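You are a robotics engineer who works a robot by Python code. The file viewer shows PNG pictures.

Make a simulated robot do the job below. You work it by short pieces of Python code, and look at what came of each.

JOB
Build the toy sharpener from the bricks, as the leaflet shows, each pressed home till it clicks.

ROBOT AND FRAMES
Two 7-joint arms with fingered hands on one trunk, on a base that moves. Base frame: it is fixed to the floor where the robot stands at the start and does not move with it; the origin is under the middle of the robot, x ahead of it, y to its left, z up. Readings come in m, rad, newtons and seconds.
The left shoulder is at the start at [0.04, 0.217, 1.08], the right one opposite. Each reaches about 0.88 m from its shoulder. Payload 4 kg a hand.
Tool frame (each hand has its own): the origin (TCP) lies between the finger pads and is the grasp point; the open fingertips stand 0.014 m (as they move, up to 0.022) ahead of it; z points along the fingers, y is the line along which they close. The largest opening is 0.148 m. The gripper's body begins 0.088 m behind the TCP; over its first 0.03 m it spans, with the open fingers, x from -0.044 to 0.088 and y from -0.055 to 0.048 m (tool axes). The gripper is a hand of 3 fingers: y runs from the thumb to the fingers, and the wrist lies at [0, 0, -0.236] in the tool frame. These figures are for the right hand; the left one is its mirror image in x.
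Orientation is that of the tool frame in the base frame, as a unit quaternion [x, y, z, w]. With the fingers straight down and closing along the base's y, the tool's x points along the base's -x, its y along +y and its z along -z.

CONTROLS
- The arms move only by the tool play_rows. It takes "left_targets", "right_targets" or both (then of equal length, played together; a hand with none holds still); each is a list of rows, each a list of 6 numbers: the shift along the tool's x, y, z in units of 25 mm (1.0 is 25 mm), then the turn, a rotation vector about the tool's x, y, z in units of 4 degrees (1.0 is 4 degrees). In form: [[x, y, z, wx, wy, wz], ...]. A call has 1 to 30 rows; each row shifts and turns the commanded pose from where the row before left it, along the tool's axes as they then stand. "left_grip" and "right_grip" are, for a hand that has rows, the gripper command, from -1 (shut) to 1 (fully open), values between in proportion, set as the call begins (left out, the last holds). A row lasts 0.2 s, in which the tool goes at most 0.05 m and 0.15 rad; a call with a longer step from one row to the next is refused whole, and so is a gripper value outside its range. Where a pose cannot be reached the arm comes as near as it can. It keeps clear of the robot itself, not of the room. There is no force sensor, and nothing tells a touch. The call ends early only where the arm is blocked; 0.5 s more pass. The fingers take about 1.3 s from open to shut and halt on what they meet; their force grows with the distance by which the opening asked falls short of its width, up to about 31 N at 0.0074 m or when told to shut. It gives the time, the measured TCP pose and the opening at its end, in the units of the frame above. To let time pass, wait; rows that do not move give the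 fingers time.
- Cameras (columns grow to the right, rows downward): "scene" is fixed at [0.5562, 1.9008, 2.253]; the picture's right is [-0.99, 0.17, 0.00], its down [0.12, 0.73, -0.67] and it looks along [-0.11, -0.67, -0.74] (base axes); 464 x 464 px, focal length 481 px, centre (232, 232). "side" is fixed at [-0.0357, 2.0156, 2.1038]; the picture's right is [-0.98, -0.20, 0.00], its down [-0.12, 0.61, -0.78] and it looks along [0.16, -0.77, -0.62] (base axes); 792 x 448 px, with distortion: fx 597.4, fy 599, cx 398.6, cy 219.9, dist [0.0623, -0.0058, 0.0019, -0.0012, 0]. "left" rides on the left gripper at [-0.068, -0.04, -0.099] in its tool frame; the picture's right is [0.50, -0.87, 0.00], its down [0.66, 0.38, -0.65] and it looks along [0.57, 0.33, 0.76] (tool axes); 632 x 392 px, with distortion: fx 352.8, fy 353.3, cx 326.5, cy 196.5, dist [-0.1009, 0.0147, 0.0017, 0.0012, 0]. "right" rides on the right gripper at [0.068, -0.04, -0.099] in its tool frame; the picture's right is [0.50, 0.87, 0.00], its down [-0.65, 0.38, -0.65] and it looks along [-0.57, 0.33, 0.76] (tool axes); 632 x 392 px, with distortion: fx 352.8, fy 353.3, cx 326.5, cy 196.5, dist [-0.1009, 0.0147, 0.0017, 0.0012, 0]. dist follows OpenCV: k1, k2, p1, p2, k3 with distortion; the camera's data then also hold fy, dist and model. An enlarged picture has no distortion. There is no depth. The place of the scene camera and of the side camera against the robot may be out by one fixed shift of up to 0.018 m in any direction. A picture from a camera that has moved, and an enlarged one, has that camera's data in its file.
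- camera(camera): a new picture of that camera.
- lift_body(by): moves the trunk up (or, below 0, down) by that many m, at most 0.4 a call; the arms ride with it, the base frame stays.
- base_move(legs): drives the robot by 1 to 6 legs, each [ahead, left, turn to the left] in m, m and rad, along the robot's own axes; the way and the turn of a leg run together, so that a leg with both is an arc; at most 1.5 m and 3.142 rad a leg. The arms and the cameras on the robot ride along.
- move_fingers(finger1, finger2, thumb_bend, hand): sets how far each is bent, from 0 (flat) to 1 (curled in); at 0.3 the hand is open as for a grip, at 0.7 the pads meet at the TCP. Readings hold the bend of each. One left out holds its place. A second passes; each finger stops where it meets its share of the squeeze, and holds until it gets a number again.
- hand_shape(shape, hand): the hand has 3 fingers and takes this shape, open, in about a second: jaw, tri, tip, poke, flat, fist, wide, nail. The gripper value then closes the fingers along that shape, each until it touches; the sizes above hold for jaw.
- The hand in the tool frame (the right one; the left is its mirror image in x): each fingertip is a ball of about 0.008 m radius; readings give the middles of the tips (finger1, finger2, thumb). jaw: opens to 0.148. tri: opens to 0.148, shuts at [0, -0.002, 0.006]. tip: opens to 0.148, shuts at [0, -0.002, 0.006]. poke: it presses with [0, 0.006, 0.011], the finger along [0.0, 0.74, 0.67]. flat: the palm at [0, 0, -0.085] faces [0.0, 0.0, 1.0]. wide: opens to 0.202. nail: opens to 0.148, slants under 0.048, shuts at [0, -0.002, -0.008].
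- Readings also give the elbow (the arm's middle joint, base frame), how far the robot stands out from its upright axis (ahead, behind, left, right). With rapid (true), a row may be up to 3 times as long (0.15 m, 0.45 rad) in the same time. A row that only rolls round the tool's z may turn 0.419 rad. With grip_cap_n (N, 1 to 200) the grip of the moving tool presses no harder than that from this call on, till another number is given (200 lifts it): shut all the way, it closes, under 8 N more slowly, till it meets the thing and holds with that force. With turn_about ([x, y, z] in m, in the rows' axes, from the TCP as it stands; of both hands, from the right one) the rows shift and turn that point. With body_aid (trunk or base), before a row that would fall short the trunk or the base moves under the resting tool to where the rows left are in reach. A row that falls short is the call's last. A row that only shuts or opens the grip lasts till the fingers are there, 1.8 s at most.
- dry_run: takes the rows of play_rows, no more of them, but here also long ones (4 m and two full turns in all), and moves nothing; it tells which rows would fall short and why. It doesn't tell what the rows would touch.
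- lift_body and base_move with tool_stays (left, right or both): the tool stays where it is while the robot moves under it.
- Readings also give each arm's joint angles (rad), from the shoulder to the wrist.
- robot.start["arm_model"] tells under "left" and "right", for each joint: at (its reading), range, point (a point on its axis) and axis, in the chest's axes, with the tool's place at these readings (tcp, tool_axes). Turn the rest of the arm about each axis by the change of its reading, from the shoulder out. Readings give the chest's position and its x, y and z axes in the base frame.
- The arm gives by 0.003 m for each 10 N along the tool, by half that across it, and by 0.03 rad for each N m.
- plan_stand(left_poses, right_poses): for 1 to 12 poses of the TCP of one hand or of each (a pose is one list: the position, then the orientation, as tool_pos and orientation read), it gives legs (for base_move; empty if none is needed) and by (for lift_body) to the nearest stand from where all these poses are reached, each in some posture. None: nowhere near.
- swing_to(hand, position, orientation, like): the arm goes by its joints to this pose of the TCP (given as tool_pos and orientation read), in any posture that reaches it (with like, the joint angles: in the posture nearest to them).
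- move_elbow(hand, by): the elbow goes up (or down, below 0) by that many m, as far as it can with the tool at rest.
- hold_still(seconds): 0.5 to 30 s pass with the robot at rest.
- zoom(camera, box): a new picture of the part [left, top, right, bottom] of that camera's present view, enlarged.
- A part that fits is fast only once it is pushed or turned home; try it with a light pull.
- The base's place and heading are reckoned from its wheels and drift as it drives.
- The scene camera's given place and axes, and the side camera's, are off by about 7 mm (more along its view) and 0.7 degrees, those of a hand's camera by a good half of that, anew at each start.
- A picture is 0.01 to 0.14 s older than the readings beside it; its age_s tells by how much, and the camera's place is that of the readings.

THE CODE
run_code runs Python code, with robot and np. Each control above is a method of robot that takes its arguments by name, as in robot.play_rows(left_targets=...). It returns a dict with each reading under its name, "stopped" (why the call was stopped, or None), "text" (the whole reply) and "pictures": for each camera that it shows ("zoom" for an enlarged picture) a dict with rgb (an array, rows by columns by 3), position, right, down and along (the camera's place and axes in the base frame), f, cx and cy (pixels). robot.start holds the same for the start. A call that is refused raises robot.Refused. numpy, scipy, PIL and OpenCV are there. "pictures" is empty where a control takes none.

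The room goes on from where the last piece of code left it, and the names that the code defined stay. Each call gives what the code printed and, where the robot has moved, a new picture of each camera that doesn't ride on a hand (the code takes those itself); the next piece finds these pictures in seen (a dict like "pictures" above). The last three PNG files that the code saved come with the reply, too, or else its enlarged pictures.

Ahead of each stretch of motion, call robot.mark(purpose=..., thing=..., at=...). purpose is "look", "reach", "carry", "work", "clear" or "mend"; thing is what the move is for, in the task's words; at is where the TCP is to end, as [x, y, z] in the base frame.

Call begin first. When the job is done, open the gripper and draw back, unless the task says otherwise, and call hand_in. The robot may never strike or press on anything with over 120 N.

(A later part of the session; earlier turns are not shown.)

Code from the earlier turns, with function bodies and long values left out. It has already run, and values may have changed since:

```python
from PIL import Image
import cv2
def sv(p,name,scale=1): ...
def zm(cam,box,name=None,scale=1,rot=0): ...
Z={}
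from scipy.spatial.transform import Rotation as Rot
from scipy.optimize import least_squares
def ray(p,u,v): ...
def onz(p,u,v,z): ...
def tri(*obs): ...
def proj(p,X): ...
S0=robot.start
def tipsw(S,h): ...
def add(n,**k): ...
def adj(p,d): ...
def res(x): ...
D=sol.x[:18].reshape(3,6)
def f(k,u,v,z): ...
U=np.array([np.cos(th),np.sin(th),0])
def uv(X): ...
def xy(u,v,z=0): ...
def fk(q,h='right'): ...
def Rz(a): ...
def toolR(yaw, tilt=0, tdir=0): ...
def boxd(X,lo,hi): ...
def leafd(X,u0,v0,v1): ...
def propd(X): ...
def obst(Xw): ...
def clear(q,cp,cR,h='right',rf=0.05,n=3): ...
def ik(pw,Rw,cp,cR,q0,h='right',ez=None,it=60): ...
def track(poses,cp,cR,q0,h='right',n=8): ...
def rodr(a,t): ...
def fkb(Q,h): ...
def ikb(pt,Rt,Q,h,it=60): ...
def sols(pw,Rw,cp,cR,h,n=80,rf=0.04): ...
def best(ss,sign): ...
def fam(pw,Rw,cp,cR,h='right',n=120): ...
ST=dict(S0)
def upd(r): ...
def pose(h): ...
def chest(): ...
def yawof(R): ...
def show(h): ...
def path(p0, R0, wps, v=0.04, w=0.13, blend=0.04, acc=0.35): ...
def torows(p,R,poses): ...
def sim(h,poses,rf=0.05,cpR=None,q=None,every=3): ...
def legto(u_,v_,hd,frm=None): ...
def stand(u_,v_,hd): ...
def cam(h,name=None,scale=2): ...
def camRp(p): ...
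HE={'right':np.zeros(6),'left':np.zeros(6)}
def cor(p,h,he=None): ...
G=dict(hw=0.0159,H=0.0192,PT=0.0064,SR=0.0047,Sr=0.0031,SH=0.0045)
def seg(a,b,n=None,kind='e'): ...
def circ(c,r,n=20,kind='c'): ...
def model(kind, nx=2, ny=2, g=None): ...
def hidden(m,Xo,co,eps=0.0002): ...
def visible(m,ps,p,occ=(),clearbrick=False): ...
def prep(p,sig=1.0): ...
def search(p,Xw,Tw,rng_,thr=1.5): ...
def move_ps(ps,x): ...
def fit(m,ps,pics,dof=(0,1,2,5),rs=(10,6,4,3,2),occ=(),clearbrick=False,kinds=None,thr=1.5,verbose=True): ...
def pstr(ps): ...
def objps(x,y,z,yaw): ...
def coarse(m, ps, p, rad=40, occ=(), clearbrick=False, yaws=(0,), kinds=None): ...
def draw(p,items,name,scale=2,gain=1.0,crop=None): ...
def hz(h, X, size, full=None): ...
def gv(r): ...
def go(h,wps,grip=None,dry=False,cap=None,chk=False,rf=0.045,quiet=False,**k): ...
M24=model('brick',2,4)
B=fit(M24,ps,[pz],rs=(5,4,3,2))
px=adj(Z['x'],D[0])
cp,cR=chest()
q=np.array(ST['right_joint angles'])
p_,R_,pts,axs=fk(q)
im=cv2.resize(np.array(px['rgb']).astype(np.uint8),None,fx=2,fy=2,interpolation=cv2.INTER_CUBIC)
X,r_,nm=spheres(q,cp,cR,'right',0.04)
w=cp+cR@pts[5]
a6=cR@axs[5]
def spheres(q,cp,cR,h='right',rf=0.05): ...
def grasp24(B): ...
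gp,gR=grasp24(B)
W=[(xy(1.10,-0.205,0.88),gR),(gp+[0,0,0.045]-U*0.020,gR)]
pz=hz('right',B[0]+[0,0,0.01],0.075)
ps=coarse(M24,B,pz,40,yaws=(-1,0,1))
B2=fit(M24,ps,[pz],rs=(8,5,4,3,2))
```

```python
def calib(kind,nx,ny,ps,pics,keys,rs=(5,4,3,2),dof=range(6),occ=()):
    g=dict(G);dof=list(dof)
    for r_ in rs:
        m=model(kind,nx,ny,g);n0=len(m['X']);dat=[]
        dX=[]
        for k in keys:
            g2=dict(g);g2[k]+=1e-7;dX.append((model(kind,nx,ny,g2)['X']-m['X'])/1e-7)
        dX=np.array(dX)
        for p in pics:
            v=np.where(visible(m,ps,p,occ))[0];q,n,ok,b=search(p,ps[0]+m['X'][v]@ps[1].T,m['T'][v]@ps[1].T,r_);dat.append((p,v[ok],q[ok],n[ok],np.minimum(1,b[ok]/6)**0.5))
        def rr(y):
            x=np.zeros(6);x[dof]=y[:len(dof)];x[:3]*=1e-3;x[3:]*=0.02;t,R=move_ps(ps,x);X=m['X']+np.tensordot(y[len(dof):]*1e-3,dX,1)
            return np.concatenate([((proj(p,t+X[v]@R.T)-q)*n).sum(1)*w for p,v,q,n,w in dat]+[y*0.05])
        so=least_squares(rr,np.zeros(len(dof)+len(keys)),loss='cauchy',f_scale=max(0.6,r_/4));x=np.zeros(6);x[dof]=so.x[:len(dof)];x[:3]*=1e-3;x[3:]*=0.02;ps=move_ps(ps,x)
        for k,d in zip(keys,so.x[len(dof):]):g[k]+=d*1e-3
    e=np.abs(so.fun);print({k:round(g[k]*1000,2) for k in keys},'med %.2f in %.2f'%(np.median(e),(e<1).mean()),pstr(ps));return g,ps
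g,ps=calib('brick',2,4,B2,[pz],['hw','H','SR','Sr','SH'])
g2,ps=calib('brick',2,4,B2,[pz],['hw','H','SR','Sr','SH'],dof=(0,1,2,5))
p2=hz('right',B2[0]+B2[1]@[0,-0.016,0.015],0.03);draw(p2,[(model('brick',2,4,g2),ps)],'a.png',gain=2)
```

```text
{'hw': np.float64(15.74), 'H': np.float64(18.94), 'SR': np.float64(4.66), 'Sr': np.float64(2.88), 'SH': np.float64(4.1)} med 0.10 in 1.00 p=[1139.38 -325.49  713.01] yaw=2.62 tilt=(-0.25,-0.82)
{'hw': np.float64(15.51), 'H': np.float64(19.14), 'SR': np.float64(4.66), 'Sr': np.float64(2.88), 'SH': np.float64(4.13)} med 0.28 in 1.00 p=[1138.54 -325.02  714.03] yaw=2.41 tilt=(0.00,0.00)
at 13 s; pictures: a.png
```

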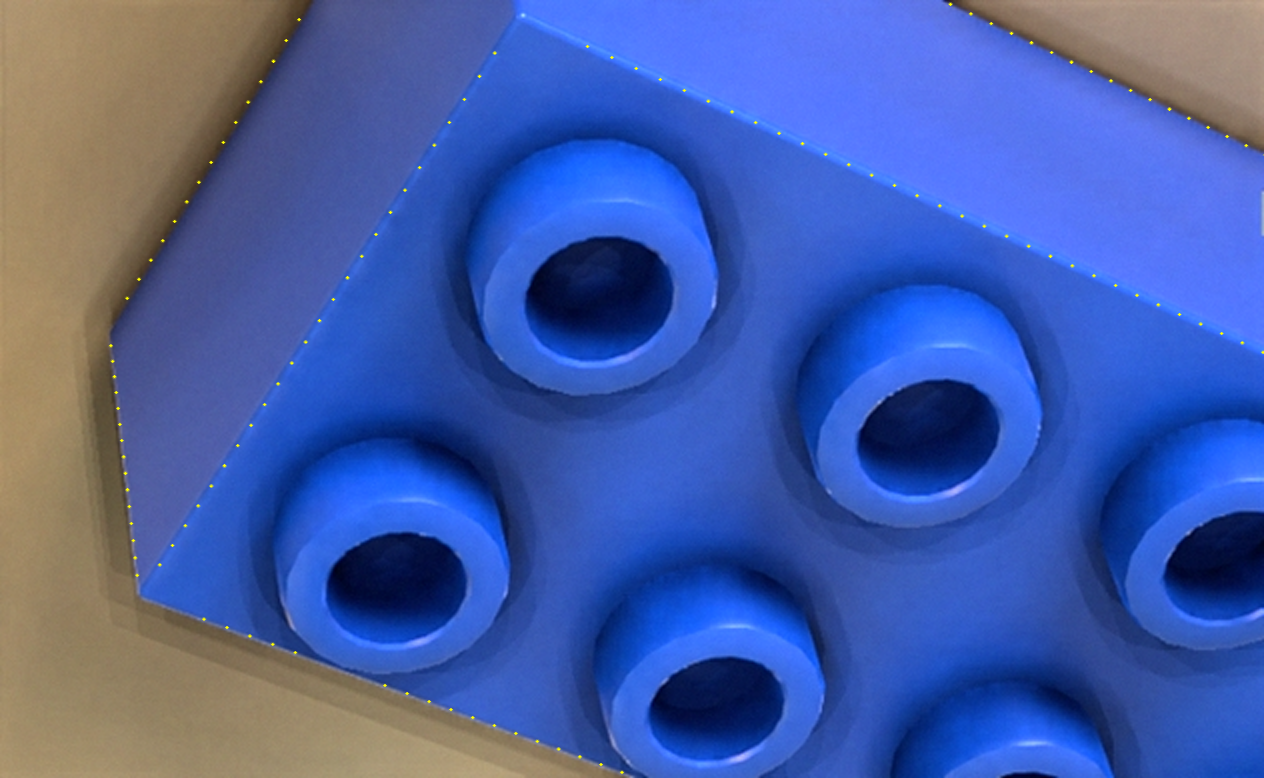

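```python
G.update(hw=0.01577,H=0.0190,SR=0.00466,Sr=0.00288,SH=0.0041)
M24=model('brick',2,4);M22=model('brick',2,2)
B=fit(M24,ps,[pz],dof=range(6),rs=(4,3,2))
raw=cam('right');full=cor(raw,'right');tp,tR=pose('right')
pzz=zm('right',[130,70,500,300],'b.png',2);pzz=cor(pzz,'right')
im=np.array(pzz['rgb']).astype(np.float32);r_,g_,b_=im.transpose(2,0,1)
mask=((g_>1.15*r_+2)&(b_>1.05*r_)&(np.abs(g_-b_)<0.25*b_+3)).astype(np.uint8);mask=cv2.morphologyEx(mask,cv2.MORPH_CLOSE,np.ones((5,5),np.uint8))
ft=np.array(ST['right_fingertips']);print(ft)
a=np.arange(-0.016,0.0161,0.0005);A,Bq,Cq=np.meshgrid(a,a,a,indexing='ij');ok=np.ones(A.shape,bool)
for t in ft:
    er=np.r_[t[:2],0];er/=np.linalg.norm(er);et=np.cross([0,0,1],er)
    for sgn in(1,-1):
        X=t+A[...,None]*er+sgn*Bq[...,None]*et+Cq[...,None]*np.array([0,0,1.]);u=proj(pzz,tp+X.reshape(-1,3)@tR.T).astype(int)
        ok&=mask[np.clip(u[:,1],0,mask.shape[0]-1),np.clip(u[:,0],0,mask.shape[1]-1)].reshape(A.shape)>0
print('inward',A[ok].min(),'down',Cq[ok].max(),'width',Bq[ok].max())
d=-A*0.866+Bq*0.5;i=np.argmax(np.where(ok&(Cq>-0.008),d,-1));print('30deg side',d.ravel()[i],A.ravel()[i],Bq.ravel()[i],Cq.ravel()[i])
v1=ok.any(1).T.astype(np.uint8)*255;v2=ok[:,:,28:].any(2).astype(np.uint8)*255;v=np.hstack([cv2.resize(x,None,fx=5,fy=5,interpolation=0) for x in(v1,v2)]);v=np.dstack([v]*3)
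for cx in(162,487):cv2.circle(v,(cx,162),80,(255,0,0),1)
Image.fromarray(v).save('a.png')
```

```text
fit n=503 med=0.32 in=0.89 p=[1139.35 -325.47  713.14] yaw=2.62 tilt=(-0.19,-0.24)
[[ 0.0352  0.0195  0.0061]
 [-0.0348  0.0198  0.0054]
 [ 0.     -0.0398  0.0061]]
inward -0.007999999999999993 down 0.015500000000000028 width 0.009500000000000022
30deg side 0.008513000000000003 -0.005499999999999991 0.0075000000000000205 -0.0034999999999999892
at 13 s; pictures: b.png, a.png
```

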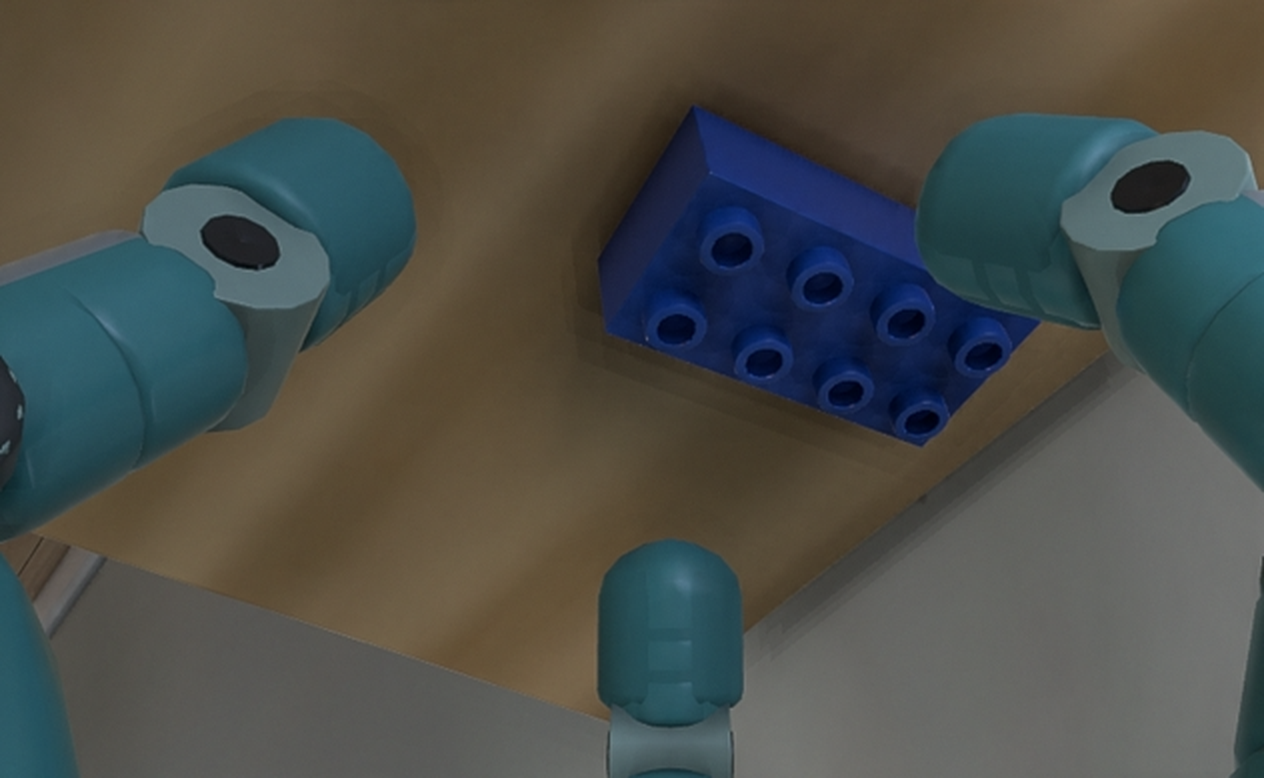

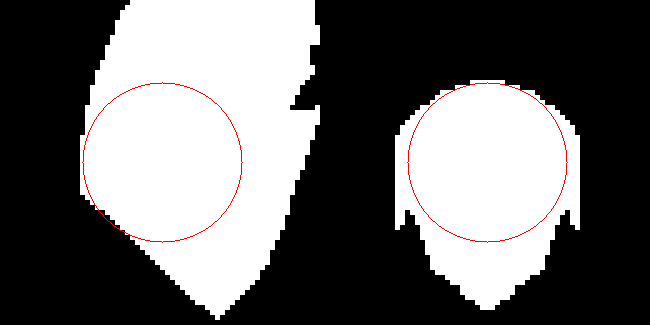

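```python
g,ps=calib('brick',2,4,B,[pz],['hw','H','SR','Sr','SH'],rs=(6,5,4,3,3,2))
b=fit(M24,ps,[pz],dof=range(6),rs=(4,3,2))
def resid(ps):
    for p,X,q,n,w,K in fit.dat:
        e=((proj(p,ps[0]+X@ps[1].T)-q)*n).sum(1)
        print({str(k):(int((K==k).sum()),round(float(np.median(np.abs(e[K==k]))),2)) for k in np.unique(K)})
resid(b)
b=fit(M24,B,[pz],dof=range(6),rs=(4,3,2),kinds=['hole','stud','bot']);resid(b)
b=fit(M24,B,[pz],dof=range(6),rs=(4,3,2),kinds=['hole']);resid(b)
```

```text
{'hw': np.float64(15.68), 'H': np.float64(18.81), 'SR': np.float64(4.66), 'Sr': np.float64(2.88), 'SH': np.float64(4.19)} med 0.16 in 0.90 p=[1138.97 -325.23  713.73] yaw=2.51 tilt=(-0.05,-0.18)
fit n=503 med=0.31 in=0.89 p=[1139.35 -325.47  713.14] yaw=2.62 tilt=(-0.19,-0.25)
{'bot': (62, 0.15), 'hole': (128, 0.18), 'stud': (155, 0.42), 'top': (128, 0.51), 'vert': (30, 0.21)}
fit n=345 med=0.14 in=0.92 p=[1139.25 -325.49  713.33] yaw=2.50 tilt=(-0.16,0.07)
{'bot': (62, 0.06), 'hole': (128, 0.09), 'stud': (155, 0.35)}
fit n=128 med=0.09 in=1.00 p=[1139.09 -325.3   713.5 ] yaw=2.50 tilt=(-0.08,-0.13)
{'hole': (128, 0.09)}
at 13 s; pictures: none, as the robot has not moved
```

```python
B=(b[0],Rz(np.radians(2.5-90)));gp,gR=grasp24(B)
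r=go('right',[(gp+[0,0,0.015]-U*0.004,gR),(gp,gR)],v=0.02,blend=0.012)
print(clear(np.array(ST['right_joint angles']),*chest(),'right',0.04))
def inhand(h,ps):
    p,R=pose(h);return R.T@(ps[0]-p),R.T@ps[1]
def tipsobj(h,ps): return ((tipsw(ST,h)-ps[0])@ps[1]*1000).round(1)
pz=hz('right',B[0]+[0,0,0.01],0.075)
B=fit(M24,B,[pz],dof=range(6),rs=(10,6,4,3,2),kinds=['hole','bot','vert']);print(tipsobj('right',B))
draw(pz,[(M24,B)],'a.png',gain=1.5)
```

```text
["right joints allow a turn about the tool's z of: [5.236, -0.698]"]
right p [ 1.1168 -0.3296  0.7356] uv [ 1.1459 -0.2071  0.7356] yaw 2.36 z [ 0.12    0.0039 -0.9928] w 0.0643 q [1.618, 1.072, -2.061, 1.18, -1.871, 1.335, -2.176] elb [ 1.055 -0.467  1.077] t 15.0
  err [ 0.22 -3.32  1.84] [-0.06  0.1  -0.15] rows 5
[(0.009, 'sill', 'cap'), (0.057, 'wall', 'knuckle'), (0.077, 'prop', 'knuckle')]
fit n=232 med=0.11 in=1.00 p=[1140.1  -325.51  711.83] yaw=2.43 tilt=(-0.09,0.16)
[[-32.   -3.3  20.1]
 [ 38.   -3.2  20.7]
 [  3.1 -62.2  13. ]]
at 15 s; pictures: scene, side, a.png
```

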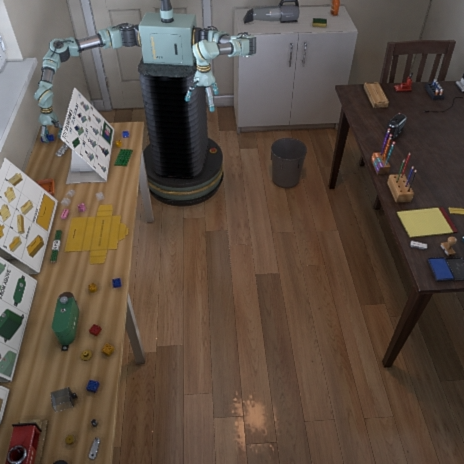

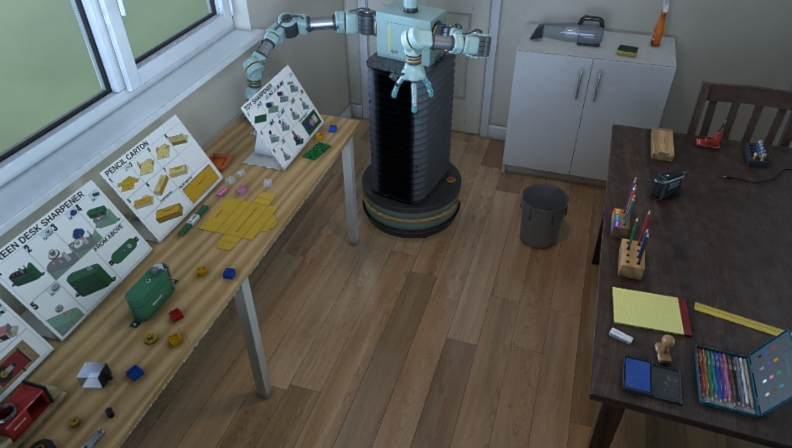

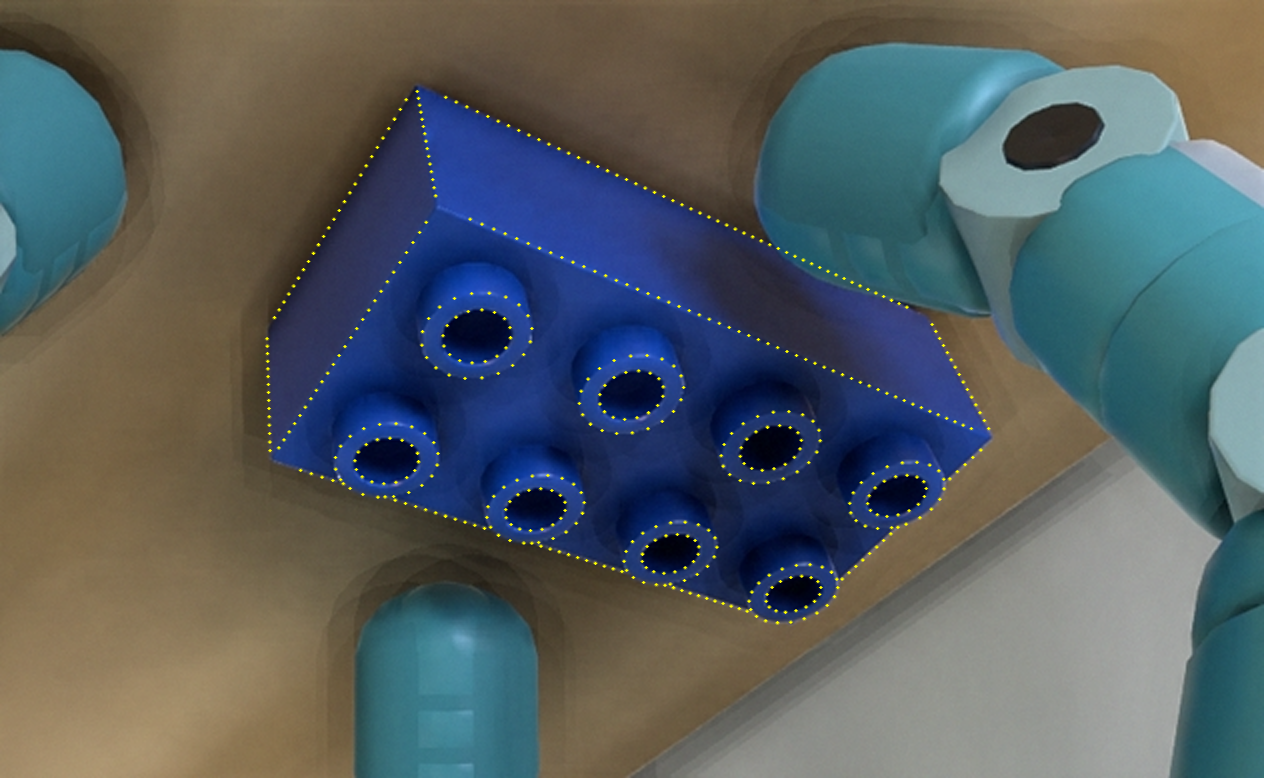

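```python
B=(B[0],Rz(np.radians(2.45-90)));gp,gR=grasp24(B)
r=go('right',[(gp,gR)],v=0.01)
pz=hz('right',B[0]+[0,0,0.01],0.075)
B=fit(M24,B,[pz],dof=range(6),rs=(10,6,4,3,2),kinds=['hole','bot','vert']);tt=tipsobj('right',B);print(tt)
def grip(h,g,cap=None,n=1):
    a={h+'_targets':[[0]*6]*n,h+'_grip':g}
    if cap is not None:a['grip_cap_n']=cap
    r=upd(robot.play_rows(**a));print('t',ST['clock'],'w',ST[h+'_width'],ST[h+'_bend'],ST[h+'_fingertips'],[l for l in r['text'].split('\n') if l.split(':')[0] not in S0 and 'allow a turn' not in l]);return r
if abs(tt[2,0])<1.6 and 15<tt[:2,2].mean()<18:
    grip('right',-1,15);show('right')
    pz=hz('right',B[0]+[0,0,0.01],0.075)
    B=fit(M24,B,[pz],dof=range(6),rs=(14,10,6,4,3,2),kinds=['hole','bot','vert']);print(tipsobj('right',B))
draw(pz,[(M24,B)],'a.png',gain=1.5)
```

```text
["right joints allow a turn about the tool's z of: [5.236, -0.698]"]
right p [ 1.1169 -0.3261  0.7344] uv [ 1.1456 -0.2036  0.7344] yaw 2.36 z [ 0.1144  0.0038 -0.9934] w 0.0639 q [1.611, 1.061, -2.058, 1.162, -1.862, 1.337, -2.187] elb [ 1.052 -0.463  1.073] t 15.9
  err [-0.69  0.38  2.31] [-0.07  0.43 -0.1 ] rows 2
fit n=251 med=0.13 in=1.00 p=[1139.03 -323.07  713.53] yaw=2.46 tilt=(-0.12,0.18)
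[[-33.   -2.1  17.1]
 [ 37.   -2.   17.7]
 [  1.8 -60.7   9.8]]
at 16 s; pictures: scene, side, a.png
```

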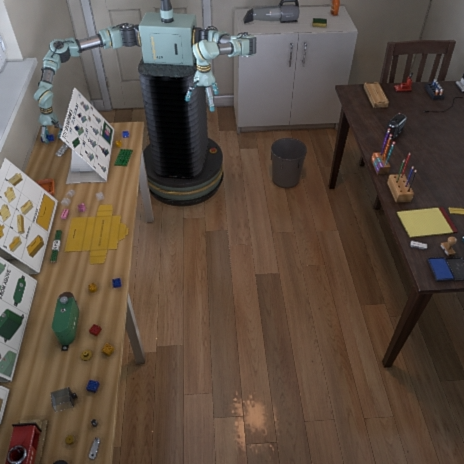

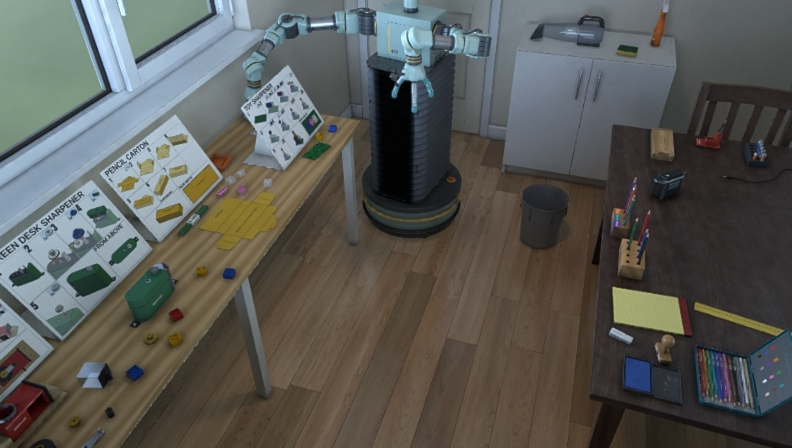

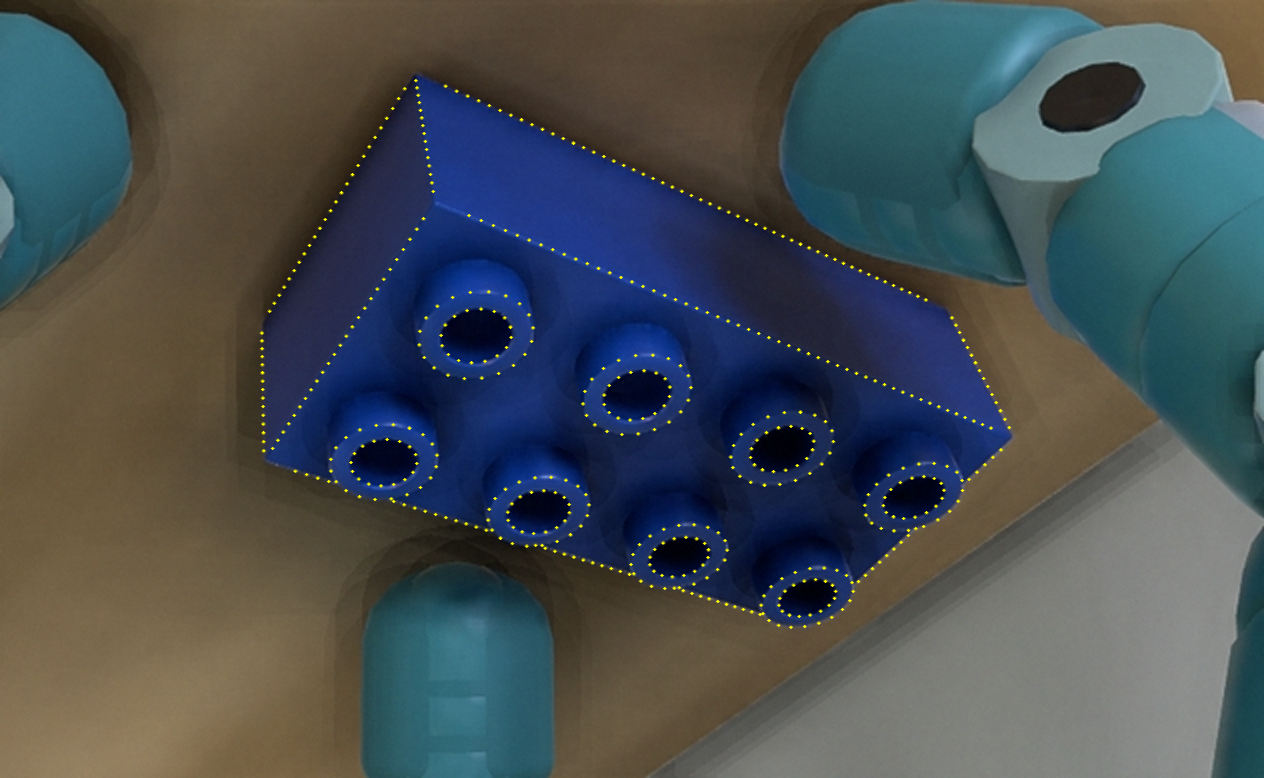

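```python
for i in range(3):
    r=robot.camera(camera='right');p=r['pictures']['right'];Rc,pc=camRp(p);tp,tR=pose('right')
    print(tR.T@(pc-tp),(tR.T@Rc).T.ravel(),pc,[k for k in r if k not in('text','pictures','stopped')])
p=cam('left');Rc,pc=camRp(p);tp,tR=pose('left');print(tR.T@(pc-tp),(tR.T@Rc).T.ravel())
print(r['text'])
import os;print(sorted(os.listdir('.'))[-12:])
import glob
fn=sorted(glob.glob('*zoom.png'))[-1];print(fn,Image.open(fn).info)
```

```text
[ 0.0693 -0.0397 -0.0985] [ 0.5001  0.866  -0.003  -0.6552  0.3761 -0.6552 -0.5663  0.3296  0.7554] [ 1.0634 -0.2589  0.8276] ['taken']
[ 0.0693 -0.0397 -0.0985] [ 0.5001  0.866  -0.003  -0.6552  0.3761 -0.6552 -0.5663  0.3296  0.7554] [ 1.0634 -0.2589  0.8276] ['taken']
[ 0.0693 -0.0397 -0.0985] [ 0.5001  0.866  -0.003  -0.6552  0.3761 -0.6552 -0.5663  0.3296  0.7554] [ 1.0634 -0.2589  0.8276] ['taken']
[-0.0672 -0.0388 -0.1004] [ 0.4991 -0.8665  0.0005  0.6569  0.378  -0.6524  0.5651  0.326   0.7579]
taken
['.link', '.mark', '.new', '.shown', 'a.png', 'b.png', 'c.png', 'now.json', 'pics', 'printed.txt']
Traceback (most recent call last):
  File "code29", line 9, in <module>
    fn=sorted(glob.glob('*zoom.png'))[-1];print(fn,Image.open(fn).info)
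       ~~~~~~~~~~~~~~~~~~~~~~~~~~~~~~^^^^
IndexError: list index out of range
at 16 s; pictures: none, as the robot has not moved
```

```python
def mountR(sx):
    rt=np.array([0.5,0.866*sx,0]);al=np.array([-0.566*sx,0.3272,0.7567]);al-=rt*(al@rt)/(rt@rt);rt/=np.linalg.norm(rt);al/=np.linalg.norm(al);return np.stack([rt,np.cross(al,rt),al],1)
MNT={'right':(mountR(1)@Rot.from_rotvec(HE['right'][3:]).as_matrix(),np.array([0.0725,-0.0408,-0.0988])),'left':(mountR(-1),np.array([-0.068,-0.04,-0.099]))}
print(MNT['left'][0].T)
def meas(h): return np.array(ST[h+'_tool_pos'],float),Rot.from_quat(ST[h+'_orientation']).as_matrix()
CMD={h:meas(h) for h in('left','right')}
def pose(h): return CMD[h]
def cor(p,h):
    tp,tR=pose(h);q=dict(p);q['position']=tp+tR@MNT[h][1];q['right'],q['down'],q['along']=(tR@MNT[h][0]).T;q['tool']=(tp.copy(),tR.copy());return q
def tipsobj(h,ps):
    tp,tR=pose(h);return ((tp+np.array(ST[h+'_fingertips'])@tR.T-ps[0])@ps[1]*1000).round(1)
def show(h):
    p,R=meas(h);c,cR=CMD[h];print(h,'p',p,'uv',uv(p).round(3),'yaw %.1f'%yawof(R),'meas-cmd',((p-c)*1000).round(1),np.degrees(Rot.from_matrix(R@cR.T).as_rotvec()).round(2),'w',ST[h+'_width'],'q',np.round(ST[h+'_joint angles'],2),'elb',uv(ST[h+'_elbow']).round(2),'t',ST['clock'])
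def extra(r): return [l for l in r['text'].split('\n') if l.split(':')[0] not in S0 and 'allow a turn' not in l]
def play(h,ps,grip=None,cap=None,quiet=False):
    p,R=pose(h);rows=torows(p,R,ps)
    for i in range(0,len(rows),30):
        a={h+'_targets':rows[i:i+30]}
        if grip is not None and i==0:a[h+'_grip']=grip
        if cap is not None:a['grip_cap_n']=cap
        r=upd(robot.play_rows(**a))
        if extra(r):print(extra(r))
        if r['stopped']:CMD[h]=meas(h);break
        CMD[h]=ps[min(len(ps),i+30)-1]
    if not quiet:show(h)
    return r
def go(h,wps,grip=None,dry=False,cap=None,chk=False,rf=0.045,quiet=False,every=3,**k):
    p,R=pose(h);ps=path(p,R,wps,**k)
    if chk: sim(h,ps,rf,every=every)
    if dry:
        rows=torows(p,R,ps);print(len(rows),'rows;',robot.dry_run(**{h+'_targets':rows[:30]})['text'].split('\n')[0]);return
    return play(h,ps,grip,cap,quiet)
KS=['hole','bot','vert']
pz=hz('right',B[0]+[0,0,0.01],0.075)
B=coarse(M24,B,pz,30);B=fit(M24,B,[pz],dof=range(6),rs=(6,4,3,2),kinds=KS);print(tipsobj('right',B))
# the earlier enlarged pictures carry their camera data: true hand motion between the last two stops
fs=sorted(glob.glob('pics/*zoom*'));print(fs[-6:],Image.open(fs[-1]).info)
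```

```text
[[ 0.5    -0.866   0.    ]
 [ 0.6553  0.3784 -0.6538]
 [ 0.5662  0.3269  0.7567]]
fit n=251 med=0.13 in=1.00 p=[1138.47 -325.11  713.21] yaw=2.46 tilt=(0.07,0.16)
[[-35.1  -1.5  17.4]
 [ 34.9  -1.4  18. ]
 [ -0.3 -60.1   9.9]]
['pics/070_zoom.json', 'pics/070_zoom.png', 'pics/074_zoom.json', 'pics/074_zoom.png', 'pics/081_zoom.json', 'pics/081_zoom.png'] {}
at 16 s; pictures: 081_zoom.png
```

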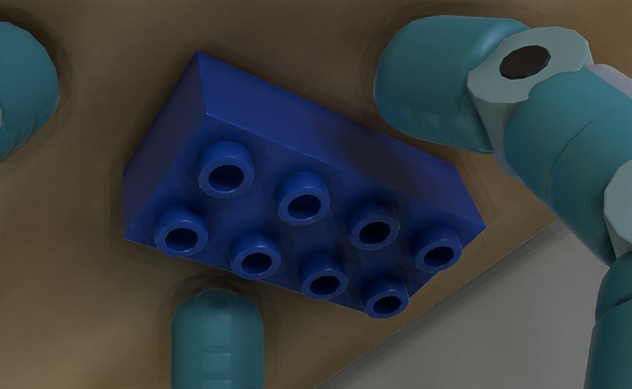

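```python
import json
def loadz(n,h):
    d=json.load(open('pics/%03d_zoom.json'%n));d={k:(np.array(v) if isinstance(v,list) else v) for k,v in d.items()};d['rgb']=np.array(Image.open('pics/%03d_zoom.png'%n).convert('RGB'));return cor(d,h)
po=loadz(70,'right');Bo=coarse(M24,B,po,40);Bo=fit(M24,Bo,[po],dof=range(6),rs=(8,6,4,3,2),kinds=KS);print('true step (mm)',(Bo[0]-B[0])*1000,'asked 0.8 3.1 -3.5')
p,R=pose('right')
play('right',[(p+[0,0,-0.0008],R)],grip=-1,cap=15);print(ST['right_fingertips'],ST['right_bend'])
pz=hz('right',B[0]+[0,0,0.01],0.075)
B=coarse(M24,B,pz,40);B=fit(M24,B,[pz],dof=range(6),rs=(8,6,4,3,2),kinds=KS);print(tipsobj('right',B))
draw(pz,[(M24,B)],'a.png',gain=1.5)
```

```text
fit n=232 med=0.11 in=1.00 p=[1138.02 -322.41  712.54] yaw=2.43 tilt=(0.23,0.23)
true step (mm) [-0.4509  2.7004 -0.6656] asked 0.8 3.1 -3.5
right p [ 1.1171 -0.3252  0.7303] uv [ 1.146 -0.203  0.73 ] yaw 2.4 meas-cmd [ 0.2  0.9 -3.3] [ 0.01 -0.49 -0.  ] w 0.0284 q [ 1.6   1.06 -2.06  1.16 -1.87  1.33 -2.17] elb [ 1.05 -0.46  1.07] t 18.4
[[0.0213, 0.0103, 0.0045], [-0.0213, 0.0106, 0.0052], [-0.0003, -0.0147, 0.0038]] [0.62, 0.62, 0.65]
fit n=170 med=0.11 in=1.00 p=[1140.48 -325.8   715.87] yaw=1.58 tilt=(0.21,0.08)
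[[-21.8 -13.2  14.4]
 [ 20.8 -12.2  13.7]
 [  0.2 -37.8  12.1]]
at 18 s; pictures: scene, side, a.png
```

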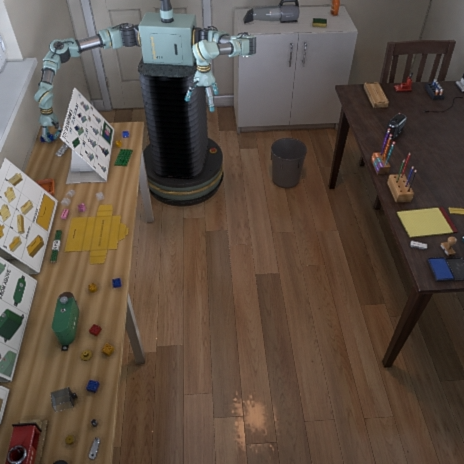

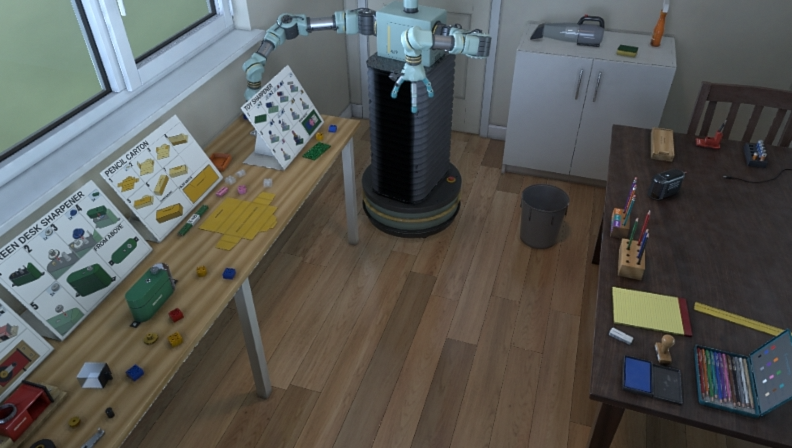

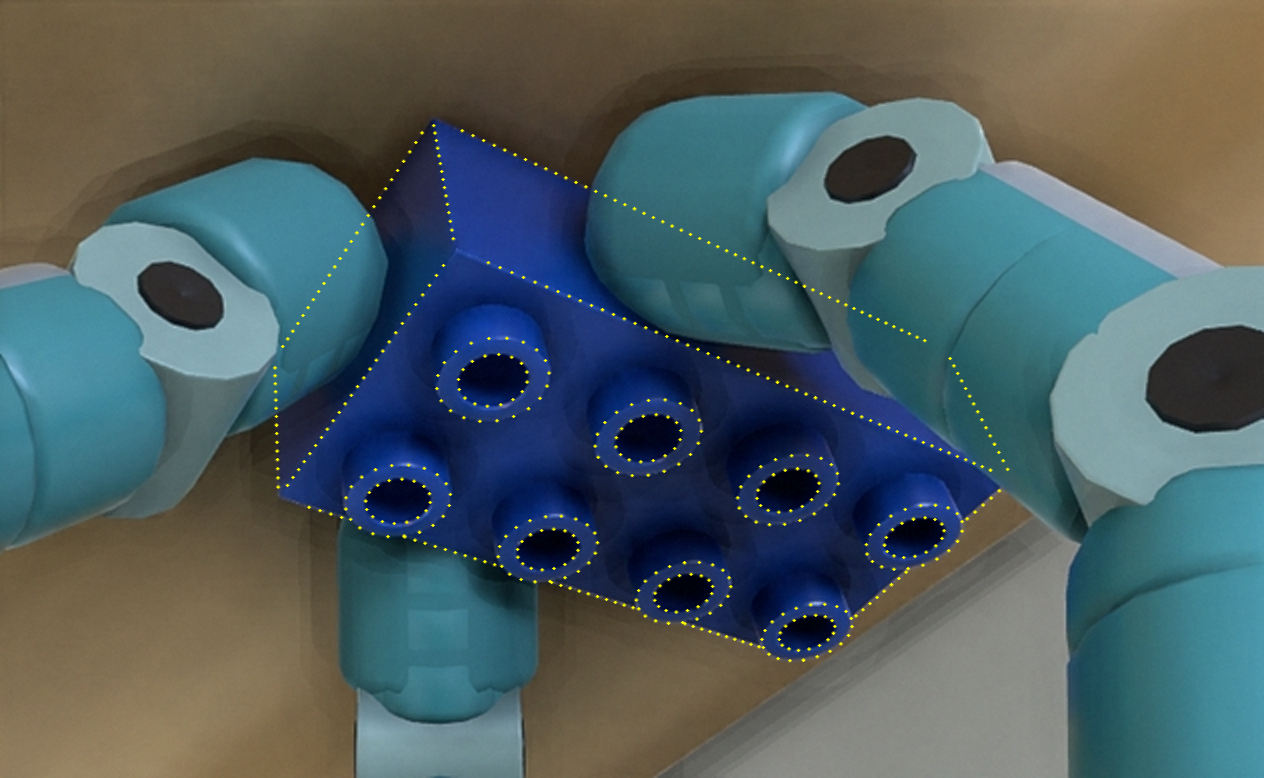

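```python
IH={'right':inhand('right',B)};print(pstr(IH['right']))
qL=np.array(ST['left_joint angles'])
picks={'clear1':((0.866,0.185),6,90),'clear2':((1.0196,0.196),65,90),'cslope':((1.003,0.137),148,360),'pink':((0.947,0.248),17,90),'blueA':((0.798,0.703),4,90),'yelB':((0.890,0.712),32,90)}
for u_,v_,hd in[(0.385,0.13,0),(0.385,0.15,-12)]:
    cp=xy(u_,v_,1.08);cR=Rz(np.radians(hd-6.2));print('stand',u_,v_,hd)
    for nm,((x,y),yw,per) in picks.items():
        for k in range(360//per):
            yy=yw+k*per;o=track([(np.array([x-0.05,y+0.03,1.0]),toolR((yy+90)/2 if yy<270 else (yy-360+90)/2)),(np.array([x-0.02,y+0.01,0.85]),toolR(yy)),(np.array([x,y,0.733]),toolR(yy))],cp,cR,qL,'left',n=5)[-1]
            c=clear(o[0],cp,cR,'left',0.036)
            if o[1]<0.002:print('  ',nm,yy,o[0].round(2),uv(o[2]).round(2),c[:2])
    for yy in(74,164,254):
        o=track([(xy(0.77,0.15,0.95),toolR((yy+90)/2)),(xy(0.757,-0.045,0.745),toolR(yy))],cp,cR,qL,'left')[-1];print('   plate',yy,o[0].round(2),round(o[1],3),uv(o[2]).round(2),clear(o[0],cp,cR,'left',0.036)[:2])
```

```text
p=[-0.65 21.39 20.31] yaw=90.77 tilt=(0.01,6.76)
stand 0.385 0.13 0
   clear1 6 [ 1.42  0.6  -1.74  1.85 -2.25  1.63 -2.14] [0.73 0.53 1.03] [(0.054, 'leaf', 'cam'), (0.156, 'leaf2', 'knuckle')]
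   clear1 96 [ 1.29  0.61 -1.54  1.85 -2.4   1.82 -0.69] [0.72 0.53 0.99] [(0.036, 'leaf', 'knuckle'), (0.137, 'leaf2', 'cam')]
   clear1 186 [ 1.1   0.58 -1.28  1.85 -2.64  2.09  0.69] [0.71 0.52 0.95] [(0.047, 'leaf', 'knuckle'), (0.128, 'leaf2', 'knuckle')]
   clear2 65 [ 1.39  0.39 -1.6   1.08 -2.18  1.68 -1.71] [0.76 0.46 1.02] [(-0.004, 'leaf2', 'knuckle'), (0.091, 'leaf', 'fore')]
   clear2 155 [ 1.29  0.38 -1.37  1.08 -2.43  1.85 -0.24] [0.76 0.46 0.99] [(-0.002, 'leaf2', 'knuckle'), (0.091, 'leaf', 'fore')]
   clear2 245 [ 1.16  0.34 -1.07  1.08 -2.78  2.07  1.15] [0.75 0.44 0.95] [(0.011, 'leaf2', 'tip'), (0.091, 'leaf', 'fore')]
   cslope 148 [ 1.29  0.29 -1.39  1.09 -2.44  1.86 -0.25] [0.77 0.42 0.99] [(0.019, 'leaf2', 'cam'), (0.03, 'leaf', 'fore')]
   pink 17 [ 1.43  0.65 -1.72  1.54 -2.15  1.6  -2.3 ] [0.73 0.54 1.04] [(0.074, 'leaf', 'cam'), (0.074, 'leaf2', 'knuckle')]
   pink 107 [ 1.31  0.65 -1.51  1.54 -2.32  1.77 -0.82] [0.72 0.54 1.  ] [(0.066, 'leaf2', 'cam'), (0.128, 'leaf', 'hand')]
   pink 197 [ 1.14  0.63 -1.23  1.54 -2.58  2.    0.58] [0.71 0.54 0.96] [(0.067, 'leaf2', 'knuckle'), (0.113, 'leaf', 'knuckle')]
   blueA 94 [ 1.92  1.5  -2.35  1.35 -1.83  1.37 -1.96] [0.47 0.71 1.08] [(0.064, 'green', 'knuckle'), (0.242, 'leaf2', 'cam')]
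   blueA 184 [ 1.42  1.52 -1.81  1.35 -1.9   1.42 -0.41] [0.47 0.71 1.07] [(0.058, 'green', 'knuckle'), (0.245, 'leaf2', 'knuckle')]
   yelB 122 [ 1.43  1.21 -1.84  0.86 -1.77  1.47 -1.71] [0.57 0.68 1.05] [(-0.005, 'green', 'hand'), (0.159, 'leaf2', 'cam')]
   yelB 212 [ 1.33  1.22 -1.65  0.87 -1.88  1.53 -0.15] [0.57 0.68 1.04] [(-0.014, 'green', 'knuckle'), (0.171, 'leaf2', 'knuckle')]
   plate 74 [ 1.33 -0.23 -1.63  1.44 -2.39  1.86 -0.65] 0.0 [0.76 0.23 1.  ] [(0.028, 'leaf', 'knuckle'), (0.106, 'prop', 'cam')]
   plate 164 [ 1.17 -0.23 -1.45  1.44 -2.72  2.13  0.71] 0.0 [0.74 0.23 0.95] [(0.025, 'leaf', 'knuckle'), (0.115, 'prop', 'cam')]
   plate 254 [ 1.11 -0.24 -1.38  1.44 -2.86  2.24  2.18] 0.0 [0.73 0.23 0.93] [(0.036, 'leaf', 'tip'), (0.135, 'prop', 'hand')]
stand 0.385 0.15 -12
   clear1 6 [ 1.4   0.82 -1.74  2.02 -2.29  1.63 -1.98] [0.78 0.54 1.03] [(0.054, 'leaf', 'cam'), (0.156, 'leaf2', 'knuckle')]
   clear1 96 [ 1.25  0.83 -1.53  2.02 -2.41  1.8  -0.52] [0.77 0.55 1.  ] [(0.036, 'leaf', 'knuckle'), (0.137, 'leaf2', 'cam')]
   clear1 186 [ 1.04  0.8  -1.24  2.02 -2.61  2.06  0.87] [0.75 0.54 0.95] [(0.047, 'leaf', 'knuckle'), (0.128, 'leaf2', 'knuckle')]
   clear2 65 [ 1.37  0.69 -1.6   1.35 -2.19  1.67 -1.52] [0.8  0.5  1.02] [(-0.004, 'leaf2', 'knuckle'), (0.091, 'leaf', 'fore')]
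   clear2 155 [ 1.23  0.68 -1.34  1.35 -2.41  1.85 -0.06] [0.79 0.5  0.99] [(-0.002, 'leaf2', 'knuckle'), (0.091, 'leaf', 'fore')]
   clear2 245 [ 1.06  0.62 -1.    1.35 -2.76  2.12  1.31] [0.78 0.48 0.94] [(0.011, 'leaf2', 'tip'), (0.091, 'leaf', 'fore')]
   clear2 335 [ 1.55  0.66 -1.92  1.35 -1.92  1.44 -2.99] [0.8  0.49 1.06] [(0.007, 'leaf2', 'tip'), (0.063, 'leaf', 'cam')]
   cslope 148 [ 1.24  0.57 -1.35  1.36 -2.45  1.88 -0.08] [0.8  0.46 0.98] [(0.019, 'leaf2', 'cam'), (0.03, 'leaf', 'fore')]
   pink 17 [ 1.44  0.91 -1.75  1.75 -2.16  1.56 -2.13] [0.76 0.57 1.04] [(0.074, 'leaf', 'cam'), (0.074, 'leaf2', 'knuckle')]
   pink 107 [ 1.28  0.92 -1.52  1.75 -2.3   1.72 -0.64] [0.75 0.57 1.01] [(0.066, 'leaf2', 'cam'), (0.128, 'leaf', 'hand')]
   pink 197 [ 1.08  0.89 -1.21  1.75 -2.5   1.94  0.78] [0.74 0.57 0.97] [(0.067, 'leaf2', 'knuckle'), (0.113, 'leaf', 'knuckle')]
   blueA 94 [ 2.39  2.04 -2.25  1.52 -2.58  2.01 -2.26] [0.45 0.7  0.96] [(0.064, 'green', 'knuckle'), (0.242, 'leaf2', 'cam')]
   blueA 184 [ 2.59  2.12 -2.26  1.52 -2.86  2.23 -0.89] [0.46 0.69 0.92] [(0.058, 'green', 'knuckle'), (0.245, 'leaf2', 'knuckle')]
   yelB 122 [ 1.34  1.57 -1.78  1.13 -1.77  1.4  -1.57] [0.57 0.71 1.07] [(-0.005, 'green', 'hand'), (0.159, 'leaf2', 'cam')]
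   yelB 212 [ 1.46  1.57 -1.89  1.13 -1.78  1.4  -0.  ] [0.57 0.71 1.07] [(-0.014, 'green', 'knuckle'), (0.171, 'leaf2', 'knuckle')]
   plate 74 [ 1.32 -0.06 -1.6   1.55 -2.42  1.89 -0.52] 0.0 [0.8  0.23 0.99] [(0.028, 'leaf', 'knuckle'), (0.106, 'prop', 'cam')]
   plate 164 [ 1.17 -0.07 -1.4   1.55 -2.74  2.17  0.83] 0.0 [0.78 0.23 0.94] [(0.025, 'leaf', 'knuckle'), (0.115, 'prop', 'cam')]
   plate 254 [ 1.11 -0.08 -1.34  1.55 -2.86  2.27  2.31] 0.0 [0.77 0.23 0.93] [(0.036, 'leaf', 'tip'), (0.131, 'prop', 'fore')]
at 18 s; pictures: none, as the robot has not moved
```

```python
robot.mark(purpose='carry',thing='blue 2x4 brick',at=[0.754,-0.083,0.74])
p,R=pose('right');R2=Rz(np.radians(-22))@R
W=[(p+[0,0,0.03]-U*0.012,R),(xy(1.10,-0.205,0.88),R),(xy(1.075,-0.21,1.06),R),(xy(0.90,-0.22,1.06),R2),(xy(0.76,-0.24,1.0),R2)]
go('right',W,dry=True,chk=True,rf=0.03,every=4)
r=go('right',W)
def held(h,m,kinds=KS,size=0.075,name=None,gain=1.5,**k):
    tp,tR=pose(h);ps=(tp+tR@IH[h][0],tR@IH[h][1]);pz=hz(h,ps[0]+[0,0,0.01],size)
    ps=fit(m,ps,[pz],dof=range(6),rs=(8,6,4,3,2),kinds=kinds,**k);IH[h]=inhand(h,ps);print('in hand',pstr(IH[h]),tipsobj(h,ps).tolist())
    if name:draw(pz,[(m,ps)],name,gain=gain)
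    return ps
held('right',M24);
```

```text
0 [ 1.141 -0.204  0.746] [ 1.64  1.06 -2.06  1.17 -1.87  1.37 -2.19] 0.0 [ 1.05 -0.46  1.08] [(0.013, 'sill', 'cap'), (0.064, 'wall', 'knuckle')]
4 [ 1.101 -0.205  0.884] [ 2.01  1.09 -2.13  1.39 -1.99  1.73 -2.2 ] 0.0 [ 1.06 -0.49  1.15] [(0.034, 'leaf', 'cam'), (0.049, 'sill', 'hand')]
8 [ 1.076 -0.209  1.036] [ 2.33  0.98 -2.2   1.32 -2.02  2.09 -2.41] 0.0 [ 1.03 -0.49  1.22] [(0.074, 'leaf', 'tip'), (0.082, 'sill', 'knuckle')]
12 [ 0.942 -0.218  1.06 ] [ 2.34  0.9  -2.04  1.63 -1.99  2.21 -1.77] 0.0 [ 1.01 -0.47  1.24] [(0.066, 'leaf', 'tip'), (0.135, 'prop', 'tip')]
16 [ 0.797 -0.235  1.016] [ 2.14  0.75 -1.77  1.96 -1.89  2.12 -1.09] 0.0 [ 0.99 -0.41  1.23] [(0.141, 'leaf', 'tip'), (0.15, 'prop', 'tip')]
18 [ 0.76 -0.24  1.  ] [ 2.08  0.69 -1.71  2.02 -1.87  2.08 -0.93] 0.0 [ 0.97 -0.38  1.22] [(0.166, 'leaf', 'tip'), (0.173, 'prop', 'tip')]
worst (0.013, 'sill', 'cap', 0)
19 rows; every row is in reach
right p [ 0.7271 -0.3211  0.9942] uv [ 0.758 -0.241  0.994] yaw -19.5 meas-cmd [-2.5 -0.4 -5.8] [ 0.17 -0.63  0.17] w 0.0001 q [ 2.11  0.69 -1.74  2.05 -1.84  2.03 -0.89] elb [ 0.97 -0.39  1.23] t 23.2
fit n=23 med=0.30 in=0.91 p=[ 750.74 -329.72  982.6 ] yaw=-22.59 tilt=(-0.14,0.68)
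in hand p=[-1.4  20.78 19.91] yaw=92.96 tilt=(0.54,6.20) [[-6.4, -17.9, 12.4], [5.1, -16.6, 11.6], [0.2, -26.7, 10.7]]
at 23 s; pictures: scene, side, 089_zoom.png
```

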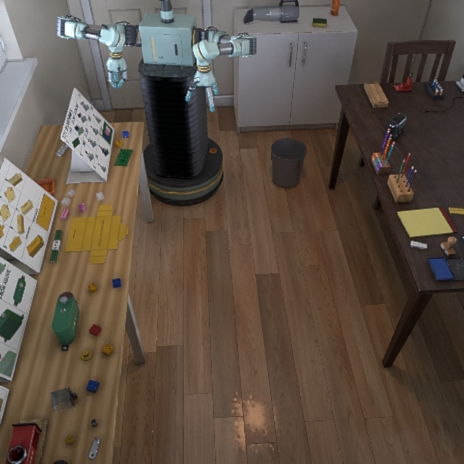

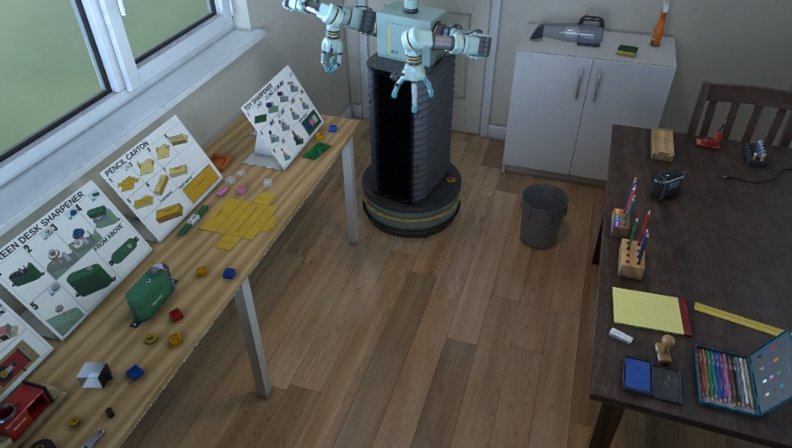

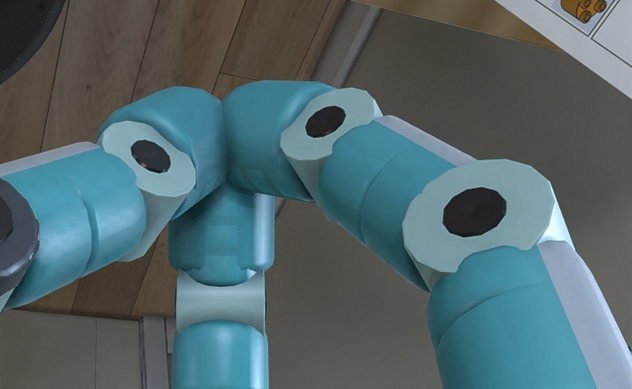

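```python
p=zm('scene',[0,80,160,240],'a.png',2)
p=zm('side',[190,60,390,190],'b.png',2)
p=cam('right','c.png',2)
```

```text
at 23 s; pictures: a.png, b.png, c.png
```

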